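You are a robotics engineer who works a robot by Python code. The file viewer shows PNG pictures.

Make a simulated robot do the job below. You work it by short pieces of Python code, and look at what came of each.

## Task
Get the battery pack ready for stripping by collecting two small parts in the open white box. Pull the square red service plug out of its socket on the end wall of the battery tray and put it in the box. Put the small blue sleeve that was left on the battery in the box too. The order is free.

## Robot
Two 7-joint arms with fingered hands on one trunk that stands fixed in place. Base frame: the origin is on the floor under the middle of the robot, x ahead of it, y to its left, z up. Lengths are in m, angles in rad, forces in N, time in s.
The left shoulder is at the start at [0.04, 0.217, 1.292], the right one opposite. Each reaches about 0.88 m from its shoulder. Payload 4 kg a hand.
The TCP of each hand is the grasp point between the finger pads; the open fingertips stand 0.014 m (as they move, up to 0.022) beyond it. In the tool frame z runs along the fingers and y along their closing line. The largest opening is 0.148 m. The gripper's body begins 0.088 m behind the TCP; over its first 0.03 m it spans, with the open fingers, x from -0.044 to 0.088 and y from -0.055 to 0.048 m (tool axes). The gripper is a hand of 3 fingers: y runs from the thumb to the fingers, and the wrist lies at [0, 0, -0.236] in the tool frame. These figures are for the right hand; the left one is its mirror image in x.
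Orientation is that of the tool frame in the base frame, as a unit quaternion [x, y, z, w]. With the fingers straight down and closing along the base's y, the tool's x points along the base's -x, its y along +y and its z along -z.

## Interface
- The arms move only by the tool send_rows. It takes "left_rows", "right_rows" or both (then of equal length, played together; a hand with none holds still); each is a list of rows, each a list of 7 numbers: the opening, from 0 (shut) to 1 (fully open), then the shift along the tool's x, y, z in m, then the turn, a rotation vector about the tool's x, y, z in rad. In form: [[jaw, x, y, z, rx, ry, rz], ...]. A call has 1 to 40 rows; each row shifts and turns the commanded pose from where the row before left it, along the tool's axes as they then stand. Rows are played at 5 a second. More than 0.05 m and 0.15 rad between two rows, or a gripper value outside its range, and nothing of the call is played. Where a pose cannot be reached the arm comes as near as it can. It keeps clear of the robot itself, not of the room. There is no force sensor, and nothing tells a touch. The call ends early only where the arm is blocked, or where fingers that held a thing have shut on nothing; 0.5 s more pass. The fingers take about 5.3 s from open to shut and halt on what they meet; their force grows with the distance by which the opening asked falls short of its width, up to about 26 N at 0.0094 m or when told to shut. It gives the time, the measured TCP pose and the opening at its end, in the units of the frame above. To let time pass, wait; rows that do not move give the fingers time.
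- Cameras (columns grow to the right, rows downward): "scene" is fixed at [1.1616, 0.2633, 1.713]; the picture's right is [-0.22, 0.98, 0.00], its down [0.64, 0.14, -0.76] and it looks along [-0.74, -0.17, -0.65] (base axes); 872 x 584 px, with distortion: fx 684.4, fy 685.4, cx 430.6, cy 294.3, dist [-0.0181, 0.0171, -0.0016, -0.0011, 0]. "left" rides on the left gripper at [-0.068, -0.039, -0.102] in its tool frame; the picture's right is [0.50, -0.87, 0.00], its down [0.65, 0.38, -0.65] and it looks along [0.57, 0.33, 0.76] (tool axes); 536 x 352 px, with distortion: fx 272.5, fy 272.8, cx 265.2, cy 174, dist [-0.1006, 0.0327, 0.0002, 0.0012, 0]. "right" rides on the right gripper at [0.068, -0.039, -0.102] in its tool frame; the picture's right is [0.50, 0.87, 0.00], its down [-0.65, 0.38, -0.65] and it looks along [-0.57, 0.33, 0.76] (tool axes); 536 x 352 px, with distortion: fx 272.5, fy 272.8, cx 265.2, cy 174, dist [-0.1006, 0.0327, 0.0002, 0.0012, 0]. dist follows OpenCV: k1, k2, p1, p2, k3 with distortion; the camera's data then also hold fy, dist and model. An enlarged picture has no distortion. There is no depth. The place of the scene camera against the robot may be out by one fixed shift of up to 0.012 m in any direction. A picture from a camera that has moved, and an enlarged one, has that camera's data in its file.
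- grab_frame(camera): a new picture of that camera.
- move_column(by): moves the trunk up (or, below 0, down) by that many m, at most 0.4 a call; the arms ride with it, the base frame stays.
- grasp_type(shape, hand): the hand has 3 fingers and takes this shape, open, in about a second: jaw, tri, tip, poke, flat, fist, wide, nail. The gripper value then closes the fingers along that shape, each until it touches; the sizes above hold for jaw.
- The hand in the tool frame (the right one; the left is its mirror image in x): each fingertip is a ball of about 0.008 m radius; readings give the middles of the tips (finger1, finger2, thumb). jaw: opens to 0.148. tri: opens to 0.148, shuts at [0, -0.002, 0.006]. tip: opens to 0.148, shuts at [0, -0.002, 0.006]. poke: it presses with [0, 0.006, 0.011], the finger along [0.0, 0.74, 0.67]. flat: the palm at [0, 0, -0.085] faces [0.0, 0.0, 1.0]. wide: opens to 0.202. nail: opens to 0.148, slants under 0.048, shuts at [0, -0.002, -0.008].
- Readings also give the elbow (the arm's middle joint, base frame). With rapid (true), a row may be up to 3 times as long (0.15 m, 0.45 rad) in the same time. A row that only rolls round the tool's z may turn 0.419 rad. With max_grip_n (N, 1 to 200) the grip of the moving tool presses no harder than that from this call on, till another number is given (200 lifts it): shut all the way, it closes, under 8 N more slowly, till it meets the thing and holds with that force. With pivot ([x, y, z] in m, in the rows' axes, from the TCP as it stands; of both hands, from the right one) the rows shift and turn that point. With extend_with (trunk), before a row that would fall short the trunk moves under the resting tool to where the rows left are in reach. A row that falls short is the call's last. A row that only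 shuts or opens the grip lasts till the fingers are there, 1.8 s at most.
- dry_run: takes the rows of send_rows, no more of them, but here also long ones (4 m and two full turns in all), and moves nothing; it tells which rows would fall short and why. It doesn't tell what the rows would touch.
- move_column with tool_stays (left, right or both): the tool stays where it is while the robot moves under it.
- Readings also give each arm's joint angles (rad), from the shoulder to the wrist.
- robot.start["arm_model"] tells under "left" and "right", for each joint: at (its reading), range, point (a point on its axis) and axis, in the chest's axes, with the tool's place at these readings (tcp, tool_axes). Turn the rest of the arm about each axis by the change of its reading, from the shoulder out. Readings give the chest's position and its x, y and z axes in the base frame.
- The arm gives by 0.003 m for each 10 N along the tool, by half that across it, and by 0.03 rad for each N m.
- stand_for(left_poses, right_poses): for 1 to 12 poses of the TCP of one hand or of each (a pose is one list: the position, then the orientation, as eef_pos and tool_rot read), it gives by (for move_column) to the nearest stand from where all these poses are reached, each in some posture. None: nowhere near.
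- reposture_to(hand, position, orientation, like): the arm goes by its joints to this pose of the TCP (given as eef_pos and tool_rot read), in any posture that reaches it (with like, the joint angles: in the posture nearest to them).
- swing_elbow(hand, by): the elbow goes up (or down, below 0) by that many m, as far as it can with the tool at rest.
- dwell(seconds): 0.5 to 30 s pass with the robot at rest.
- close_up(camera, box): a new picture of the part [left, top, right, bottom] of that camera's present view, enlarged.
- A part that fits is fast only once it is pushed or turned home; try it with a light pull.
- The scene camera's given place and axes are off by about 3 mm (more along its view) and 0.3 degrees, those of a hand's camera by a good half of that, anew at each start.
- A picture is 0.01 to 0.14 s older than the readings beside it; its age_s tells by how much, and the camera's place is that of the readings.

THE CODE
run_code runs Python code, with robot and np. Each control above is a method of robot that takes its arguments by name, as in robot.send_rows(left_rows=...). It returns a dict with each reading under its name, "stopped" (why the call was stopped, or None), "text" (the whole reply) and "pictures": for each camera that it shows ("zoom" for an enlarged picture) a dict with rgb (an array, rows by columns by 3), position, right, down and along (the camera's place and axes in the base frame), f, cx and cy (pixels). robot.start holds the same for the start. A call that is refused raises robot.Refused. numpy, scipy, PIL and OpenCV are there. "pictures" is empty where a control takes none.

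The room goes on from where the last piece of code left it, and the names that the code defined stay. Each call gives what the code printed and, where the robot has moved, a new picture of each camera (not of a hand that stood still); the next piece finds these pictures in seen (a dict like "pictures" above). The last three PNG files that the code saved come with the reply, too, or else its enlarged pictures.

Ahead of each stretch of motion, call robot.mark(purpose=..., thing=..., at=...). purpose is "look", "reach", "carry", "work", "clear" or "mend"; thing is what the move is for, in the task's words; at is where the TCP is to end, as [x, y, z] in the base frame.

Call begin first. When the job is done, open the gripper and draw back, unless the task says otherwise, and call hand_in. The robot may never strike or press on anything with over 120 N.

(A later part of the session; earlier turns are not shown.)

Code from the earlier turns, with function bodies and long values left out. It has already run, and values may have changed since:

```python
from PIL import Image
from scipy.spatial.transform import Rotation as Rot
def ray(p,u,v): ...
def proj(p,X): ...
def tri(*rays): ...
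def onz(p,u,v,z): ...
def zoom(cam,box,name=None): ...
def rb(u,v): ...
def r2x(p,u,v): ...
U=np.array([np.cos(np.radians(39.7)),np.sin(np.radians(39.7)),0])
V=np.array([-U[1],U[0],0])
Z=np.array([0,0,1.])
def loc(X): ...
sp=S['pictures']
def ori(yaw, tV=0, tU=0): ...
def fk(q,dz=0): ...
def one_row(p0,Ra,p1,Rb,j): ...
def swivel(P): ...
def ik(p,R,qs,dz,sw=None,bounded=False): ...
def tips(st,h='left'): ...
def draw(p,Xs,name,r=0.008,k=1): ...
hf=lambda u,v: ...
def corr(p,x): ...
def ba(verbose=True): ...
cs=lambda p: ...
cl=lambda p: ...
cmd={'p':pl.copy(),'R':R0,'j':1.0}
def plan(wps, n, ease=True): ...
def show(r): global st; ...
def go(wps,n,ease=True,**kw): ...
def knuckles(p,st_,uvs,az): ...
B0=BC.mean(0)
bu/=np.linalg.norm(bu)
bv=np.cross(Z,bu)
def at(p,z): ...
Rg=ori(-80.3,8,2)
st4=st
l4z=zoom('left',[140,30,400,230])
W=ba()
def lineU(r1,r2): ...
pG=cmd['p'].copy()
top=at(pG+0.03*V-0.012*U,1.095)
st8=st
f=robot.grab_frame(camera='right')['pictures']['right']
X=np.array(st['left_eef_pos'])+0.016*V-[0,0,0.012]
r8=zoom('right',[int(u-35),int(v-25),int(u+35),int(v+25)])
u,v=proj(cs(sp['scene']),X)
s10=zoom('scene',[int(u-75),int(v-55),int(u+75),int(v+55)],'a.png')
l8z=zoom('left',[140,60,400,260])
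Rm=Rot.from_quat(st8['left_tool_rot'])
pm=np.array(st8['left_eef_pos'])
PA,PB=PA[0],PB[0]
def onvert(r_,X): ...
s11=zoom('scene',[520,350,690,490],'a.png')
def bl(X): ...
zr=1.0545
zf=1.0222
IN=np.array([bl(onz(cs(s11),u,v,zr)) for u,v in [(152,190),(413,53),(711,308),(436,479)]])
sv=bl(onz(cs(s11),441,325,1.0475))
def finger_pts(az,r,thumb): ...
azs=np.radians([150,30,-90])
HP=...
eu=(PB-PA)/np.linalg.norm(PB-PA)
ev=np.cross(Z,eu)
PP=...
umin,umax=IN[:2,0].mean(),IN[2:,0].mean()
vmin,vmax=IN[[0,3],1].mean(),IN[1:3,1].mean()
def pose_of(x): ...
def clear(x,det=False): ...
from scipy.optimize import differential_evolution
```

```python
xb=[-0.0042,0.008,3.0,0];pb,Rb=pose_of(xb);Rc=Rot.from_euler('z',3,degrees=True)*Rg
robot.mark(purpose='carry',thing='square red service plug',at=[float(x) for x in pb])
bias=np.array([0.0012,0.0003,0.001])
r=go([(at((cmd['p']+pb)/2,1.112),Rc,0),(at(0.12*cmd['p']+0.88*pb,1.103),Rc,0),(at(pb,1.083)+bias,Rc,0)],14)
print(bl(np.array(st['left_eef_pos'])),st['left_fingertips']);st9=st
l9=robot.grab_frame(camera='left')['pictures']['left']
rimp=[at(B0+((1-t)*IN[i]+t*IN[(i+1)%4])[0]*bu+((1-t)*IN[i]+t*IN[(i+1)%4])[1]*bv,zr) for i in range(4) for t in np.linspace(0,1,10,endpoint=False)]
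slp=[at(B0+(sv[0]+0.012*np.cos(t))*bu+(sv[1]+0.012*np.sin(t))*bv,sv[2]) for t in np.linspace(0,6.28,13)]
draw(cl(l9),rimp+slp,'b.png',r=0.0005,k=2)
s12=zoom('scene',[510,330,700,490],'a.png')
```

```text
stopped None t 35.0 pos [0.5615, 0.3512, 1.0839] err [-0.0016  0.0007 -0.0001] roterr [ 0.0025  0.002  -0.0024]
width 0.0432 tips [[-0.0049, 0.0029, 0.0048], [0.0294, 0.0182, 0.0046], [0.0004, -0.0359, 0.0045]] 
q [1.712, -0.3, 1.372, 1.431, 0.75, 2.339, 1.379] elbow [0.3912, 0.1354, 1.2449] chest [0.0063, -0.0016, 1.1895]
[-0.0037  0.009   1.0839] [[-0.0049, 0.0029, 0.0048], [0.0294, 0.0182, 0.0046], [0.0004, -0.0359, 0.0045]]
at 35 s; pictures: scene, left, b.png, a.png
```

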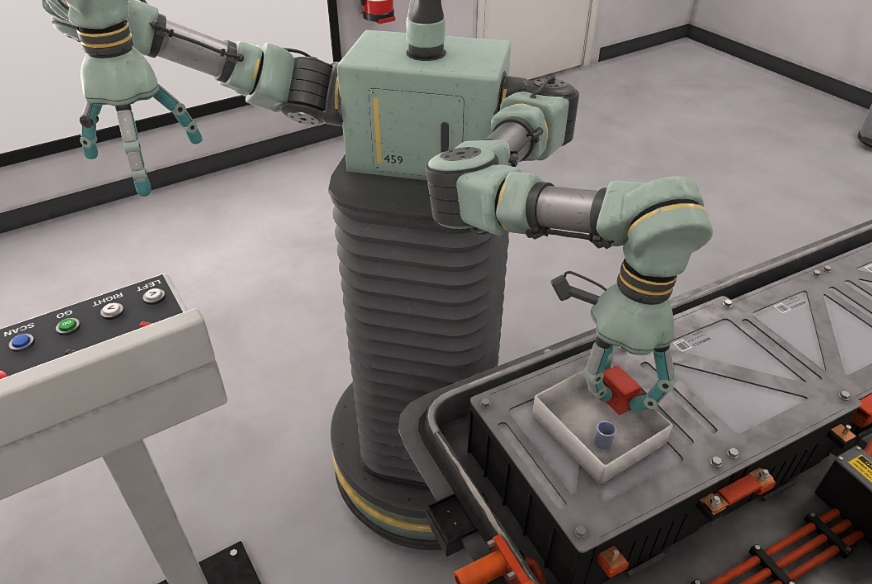

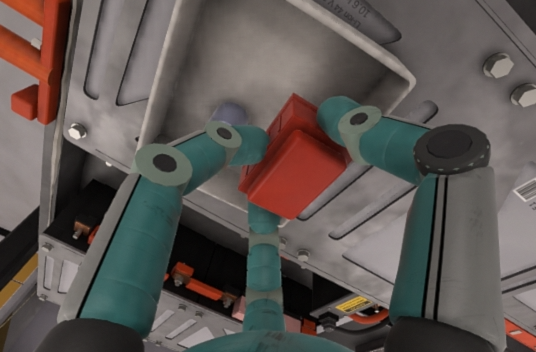

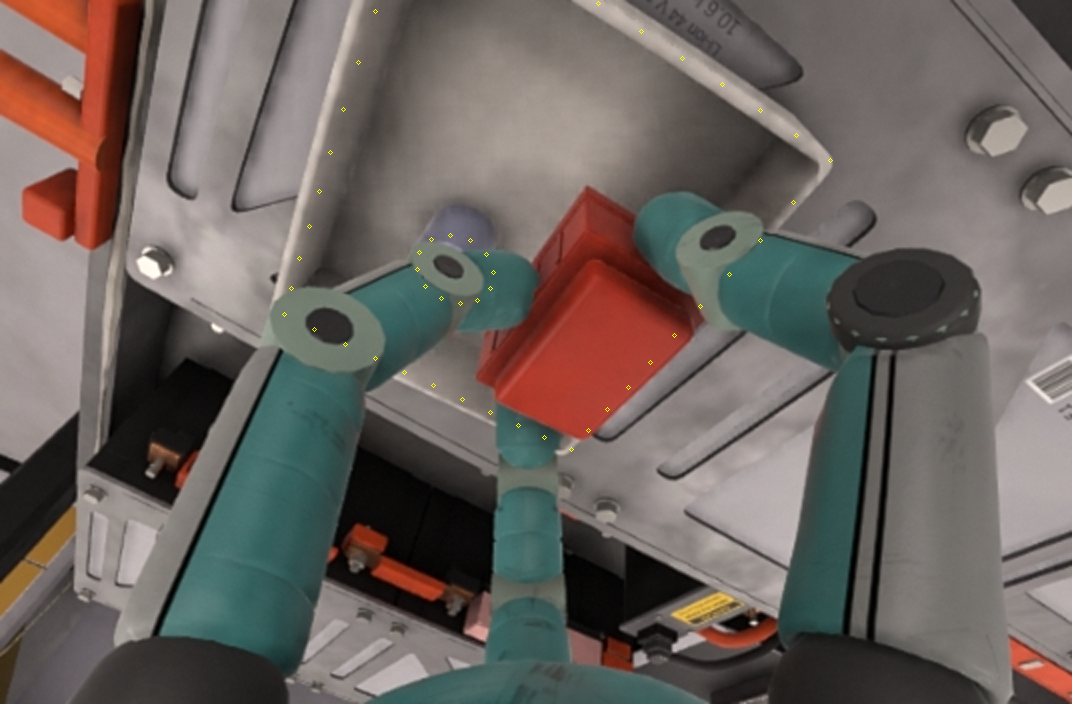

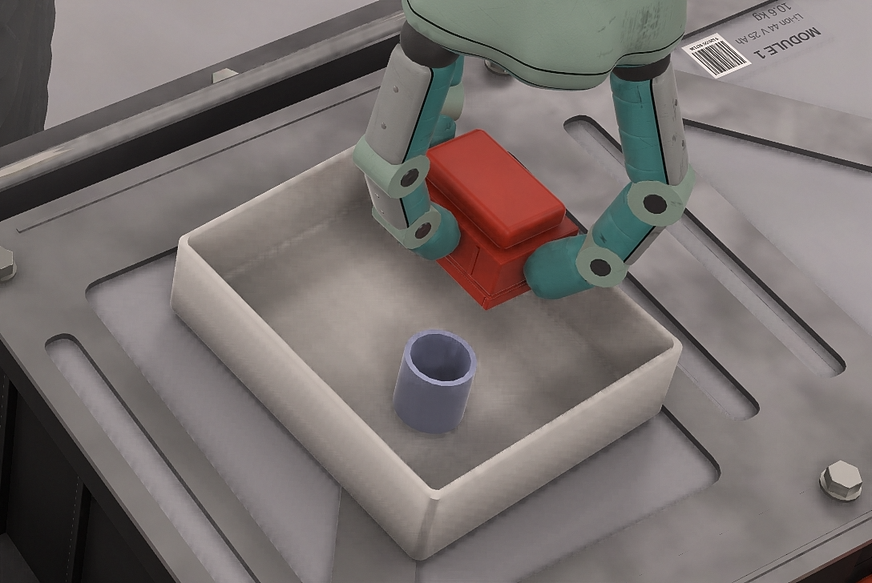

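```python
pb=at(B0-0.003*bu+0.0072*bv,1.0446)
r=go([(pb+[0.001,-0.0003,0.0002],Rc,0)],8)
print(bl(np.array(st['left_eef_pos'])))
s12=zoom('scene',[510,330,700,490],'a.png')
if r is not None and r['stopped'] is None:
    robot.mark(purpose='clear',thing='square red service plug',at=[float(x) for x in pb])
    r=robot.send_rows(left_rows=[[0.45,0,0,0,0,0,0]]);cmd['j']=0.45;show(r)
s13=zoom('scene',[510,330,700,490],'b.png')
l10=robot.grab_frame(camera='left')['pictures']['left'];Image.fromarray(l10['rgb']).resize((1072,704),Image.BICUBIC).save('c.png')
```

```text
stopped None t 36.8 pos [0.5632, 0.3494, 1.0465] err [-0.0011 -0.0008  0.0017] roterr [ 0.0041  0.0008 -0.0023]
width 0.0434 tips [[-0.0049, 0.0029, 0.0048], [0.0294, 0.0182, 0.0046], [0.0005, -0.035, 0.0051]] 
q [1.621, -0.311, 1.349, 1.47, 0.843, 2.314, 1.382] elbow [0.3962, 0.1333, 1.2156] chest [0.006, -0.0021, 1.1896]
[-0.0038  0.0065  1.0465]
stopped None t 38.3 pos [0.5617, 0.3491, 1.042] err [-0.0026 -0.0011 -0.0028] roterr [ 0.0025  0.002  -0.0024]
width 0.0672 tips [[-0.035, 0.0213, 0.006], [0.0357, 0.0206, 0.0062], [0.0002, -0.0419, 0.0057]] 
q [1.616, -0.312, 1.349, 1.475, 0.848, 2.311, 1.381] elbow [0.3967, 0.1305, 1.215] chest [0.0063, -0.0016, 1.1895]
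at 38 s; pictures: scene, left, a.png, b.png, c.png
```

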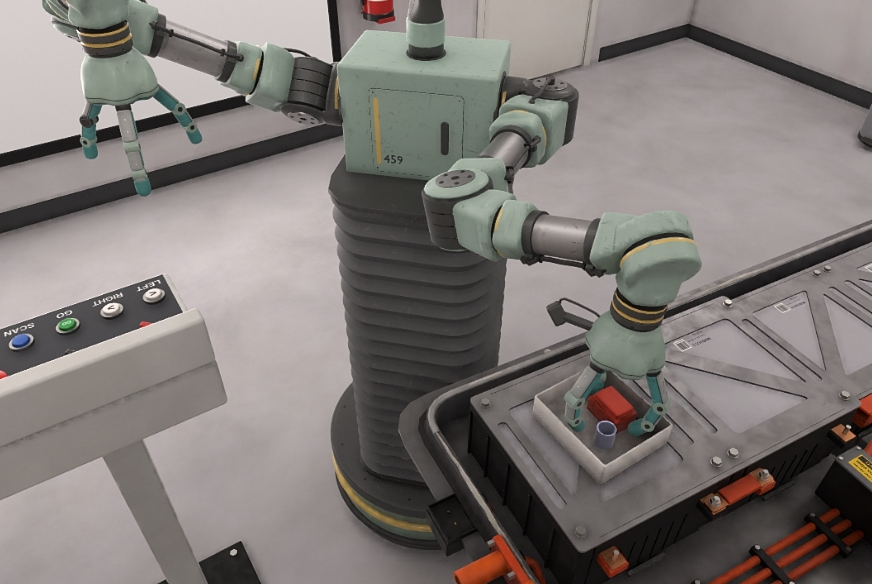

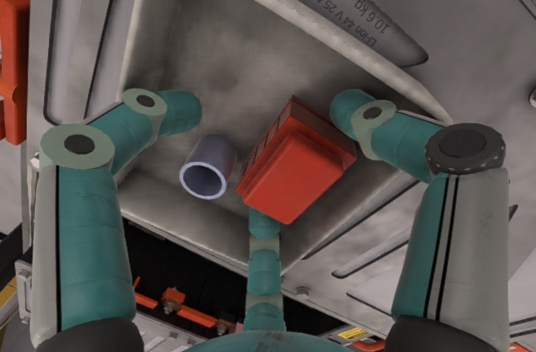

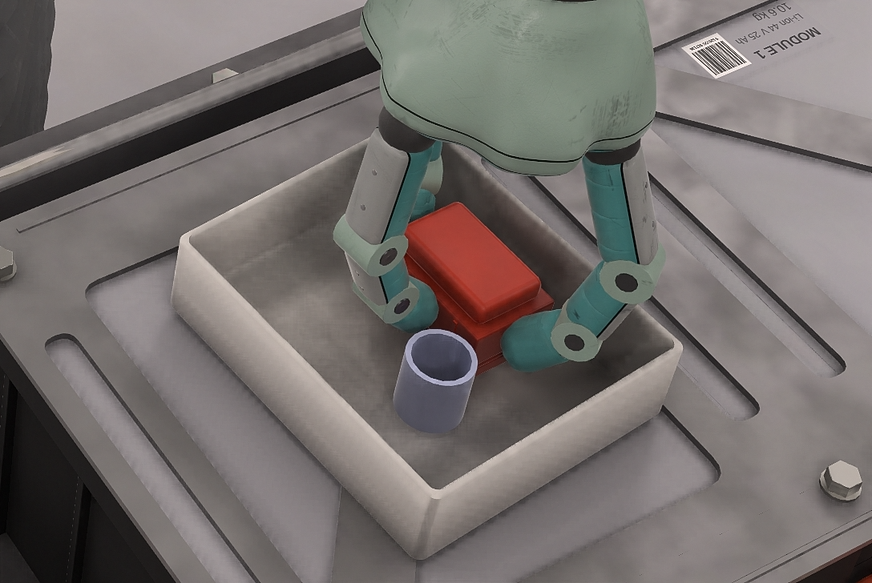

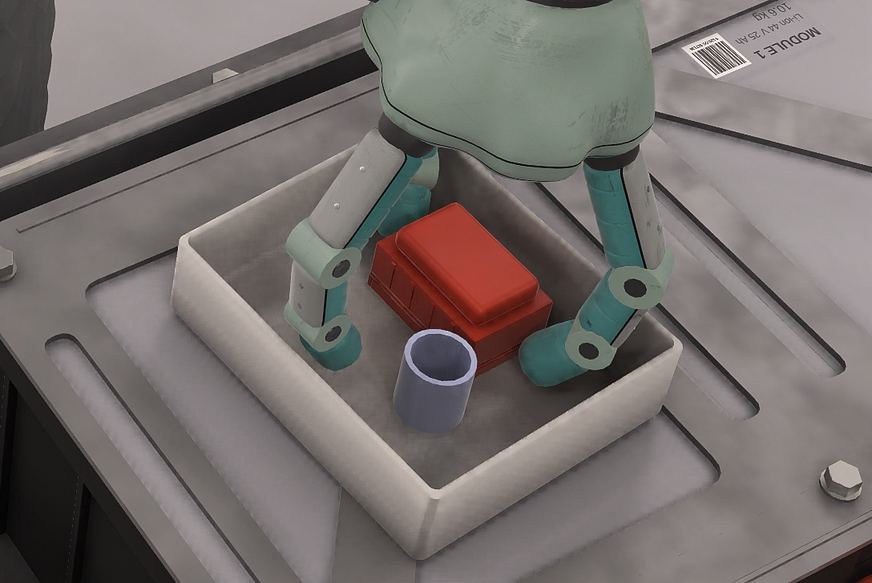

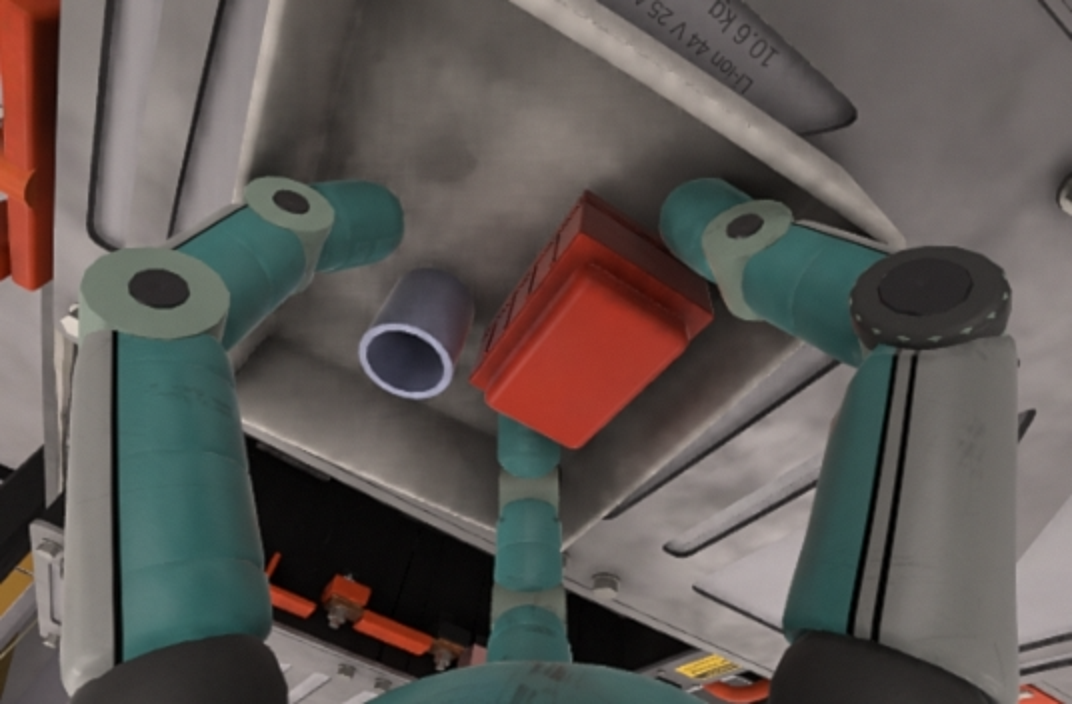

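```python
p=cmd['p'].copy();end=np.array([0.49,0.36,1.19])
robot.mark(purpose='clear',thing='open white box',at=[float(x) for x in end])
r=go([(at(p,1.08),Rc,0.45),(at(0.85*p+0.15*end,1.125),Rc,0.65),(end,Rc,1.0)],15)
s14=zoom('scene',[390,330,720,584],'a.png')
s15=zoom('scene',[520,350,690,490],'b.png')
```

```text
stopped None t 41.7 pos [0.4893, 0.3597, 1.1887] err [-0.0007 -0.0003 -0.0013] roterr [ 0.0025  0.002  -0.0024]
width 0.1478 tips [[-0.0716, 0.041, 0.0067], [0.0707, 0.0407, 0.0061], [-0.0001, -0.0812, 0.0059]] 
q [2.011, -0.325, 1.461, 1.56, 0.415, 2.351, 1.215] elbow [0.3586, 0.1253, 1.3461] chest [0.0038, -0.0011, 1.1905]
at 42 s; pictures: scene, left, a.png, b.png
```

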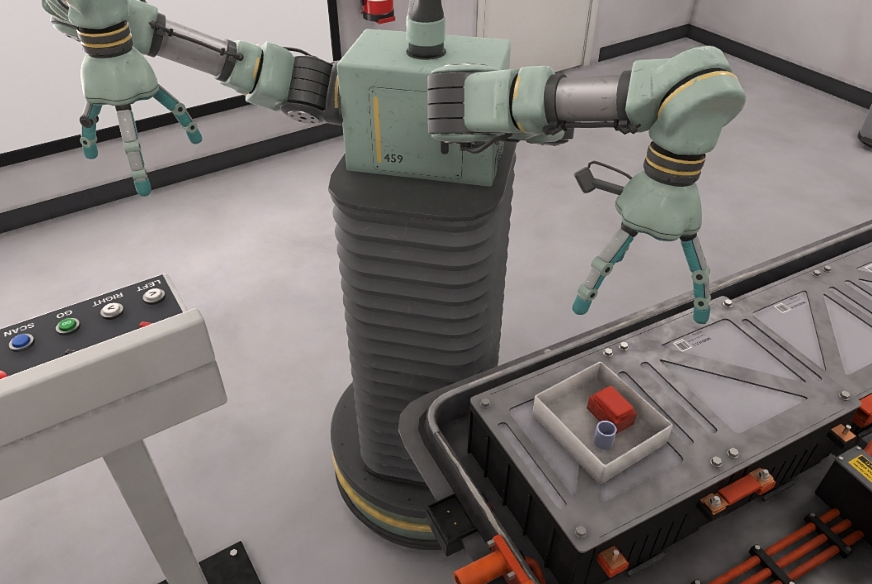

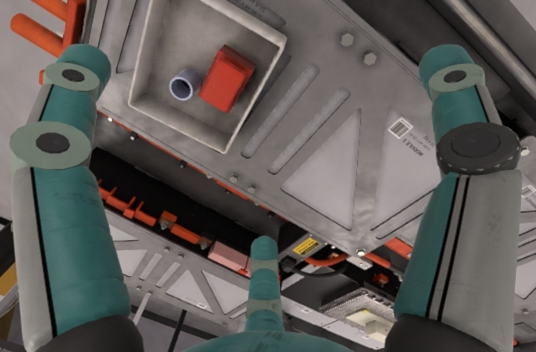

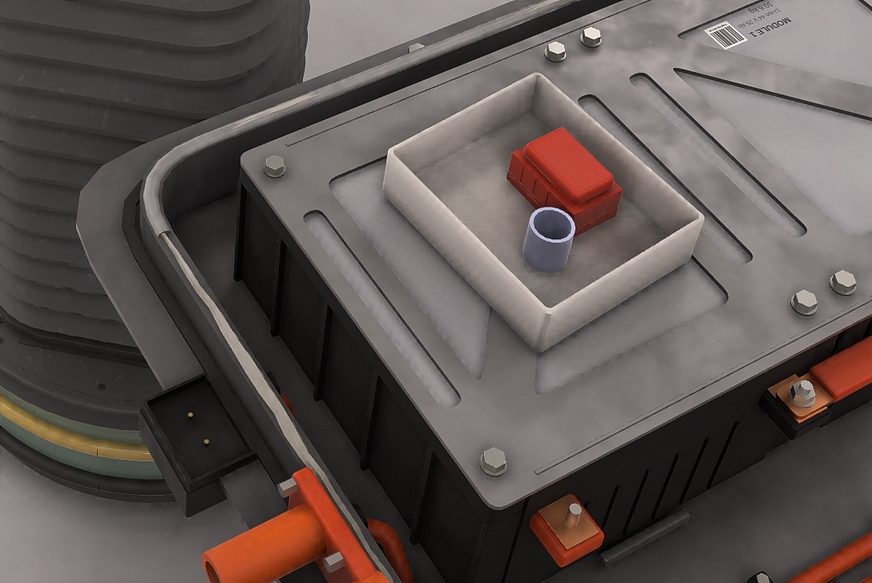

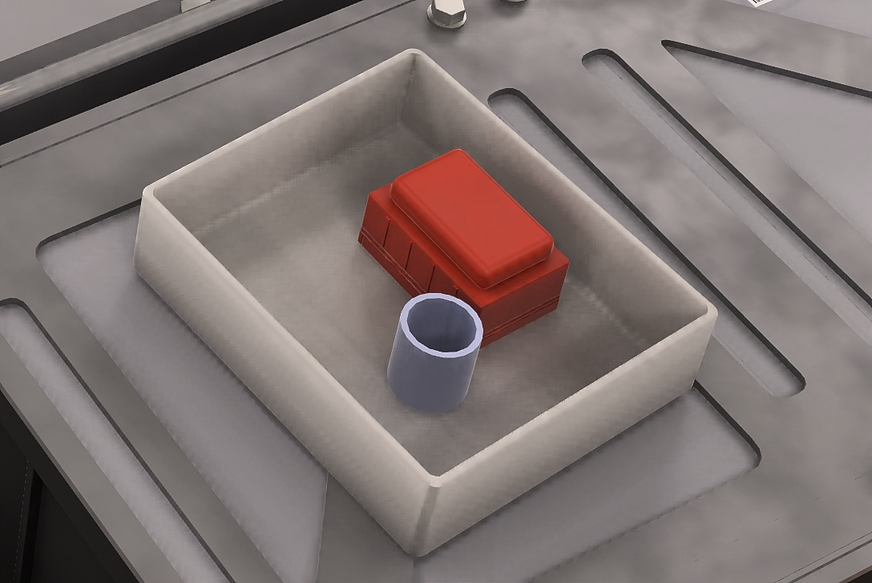

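Request:
hand_in()

```text
Handed in.
```

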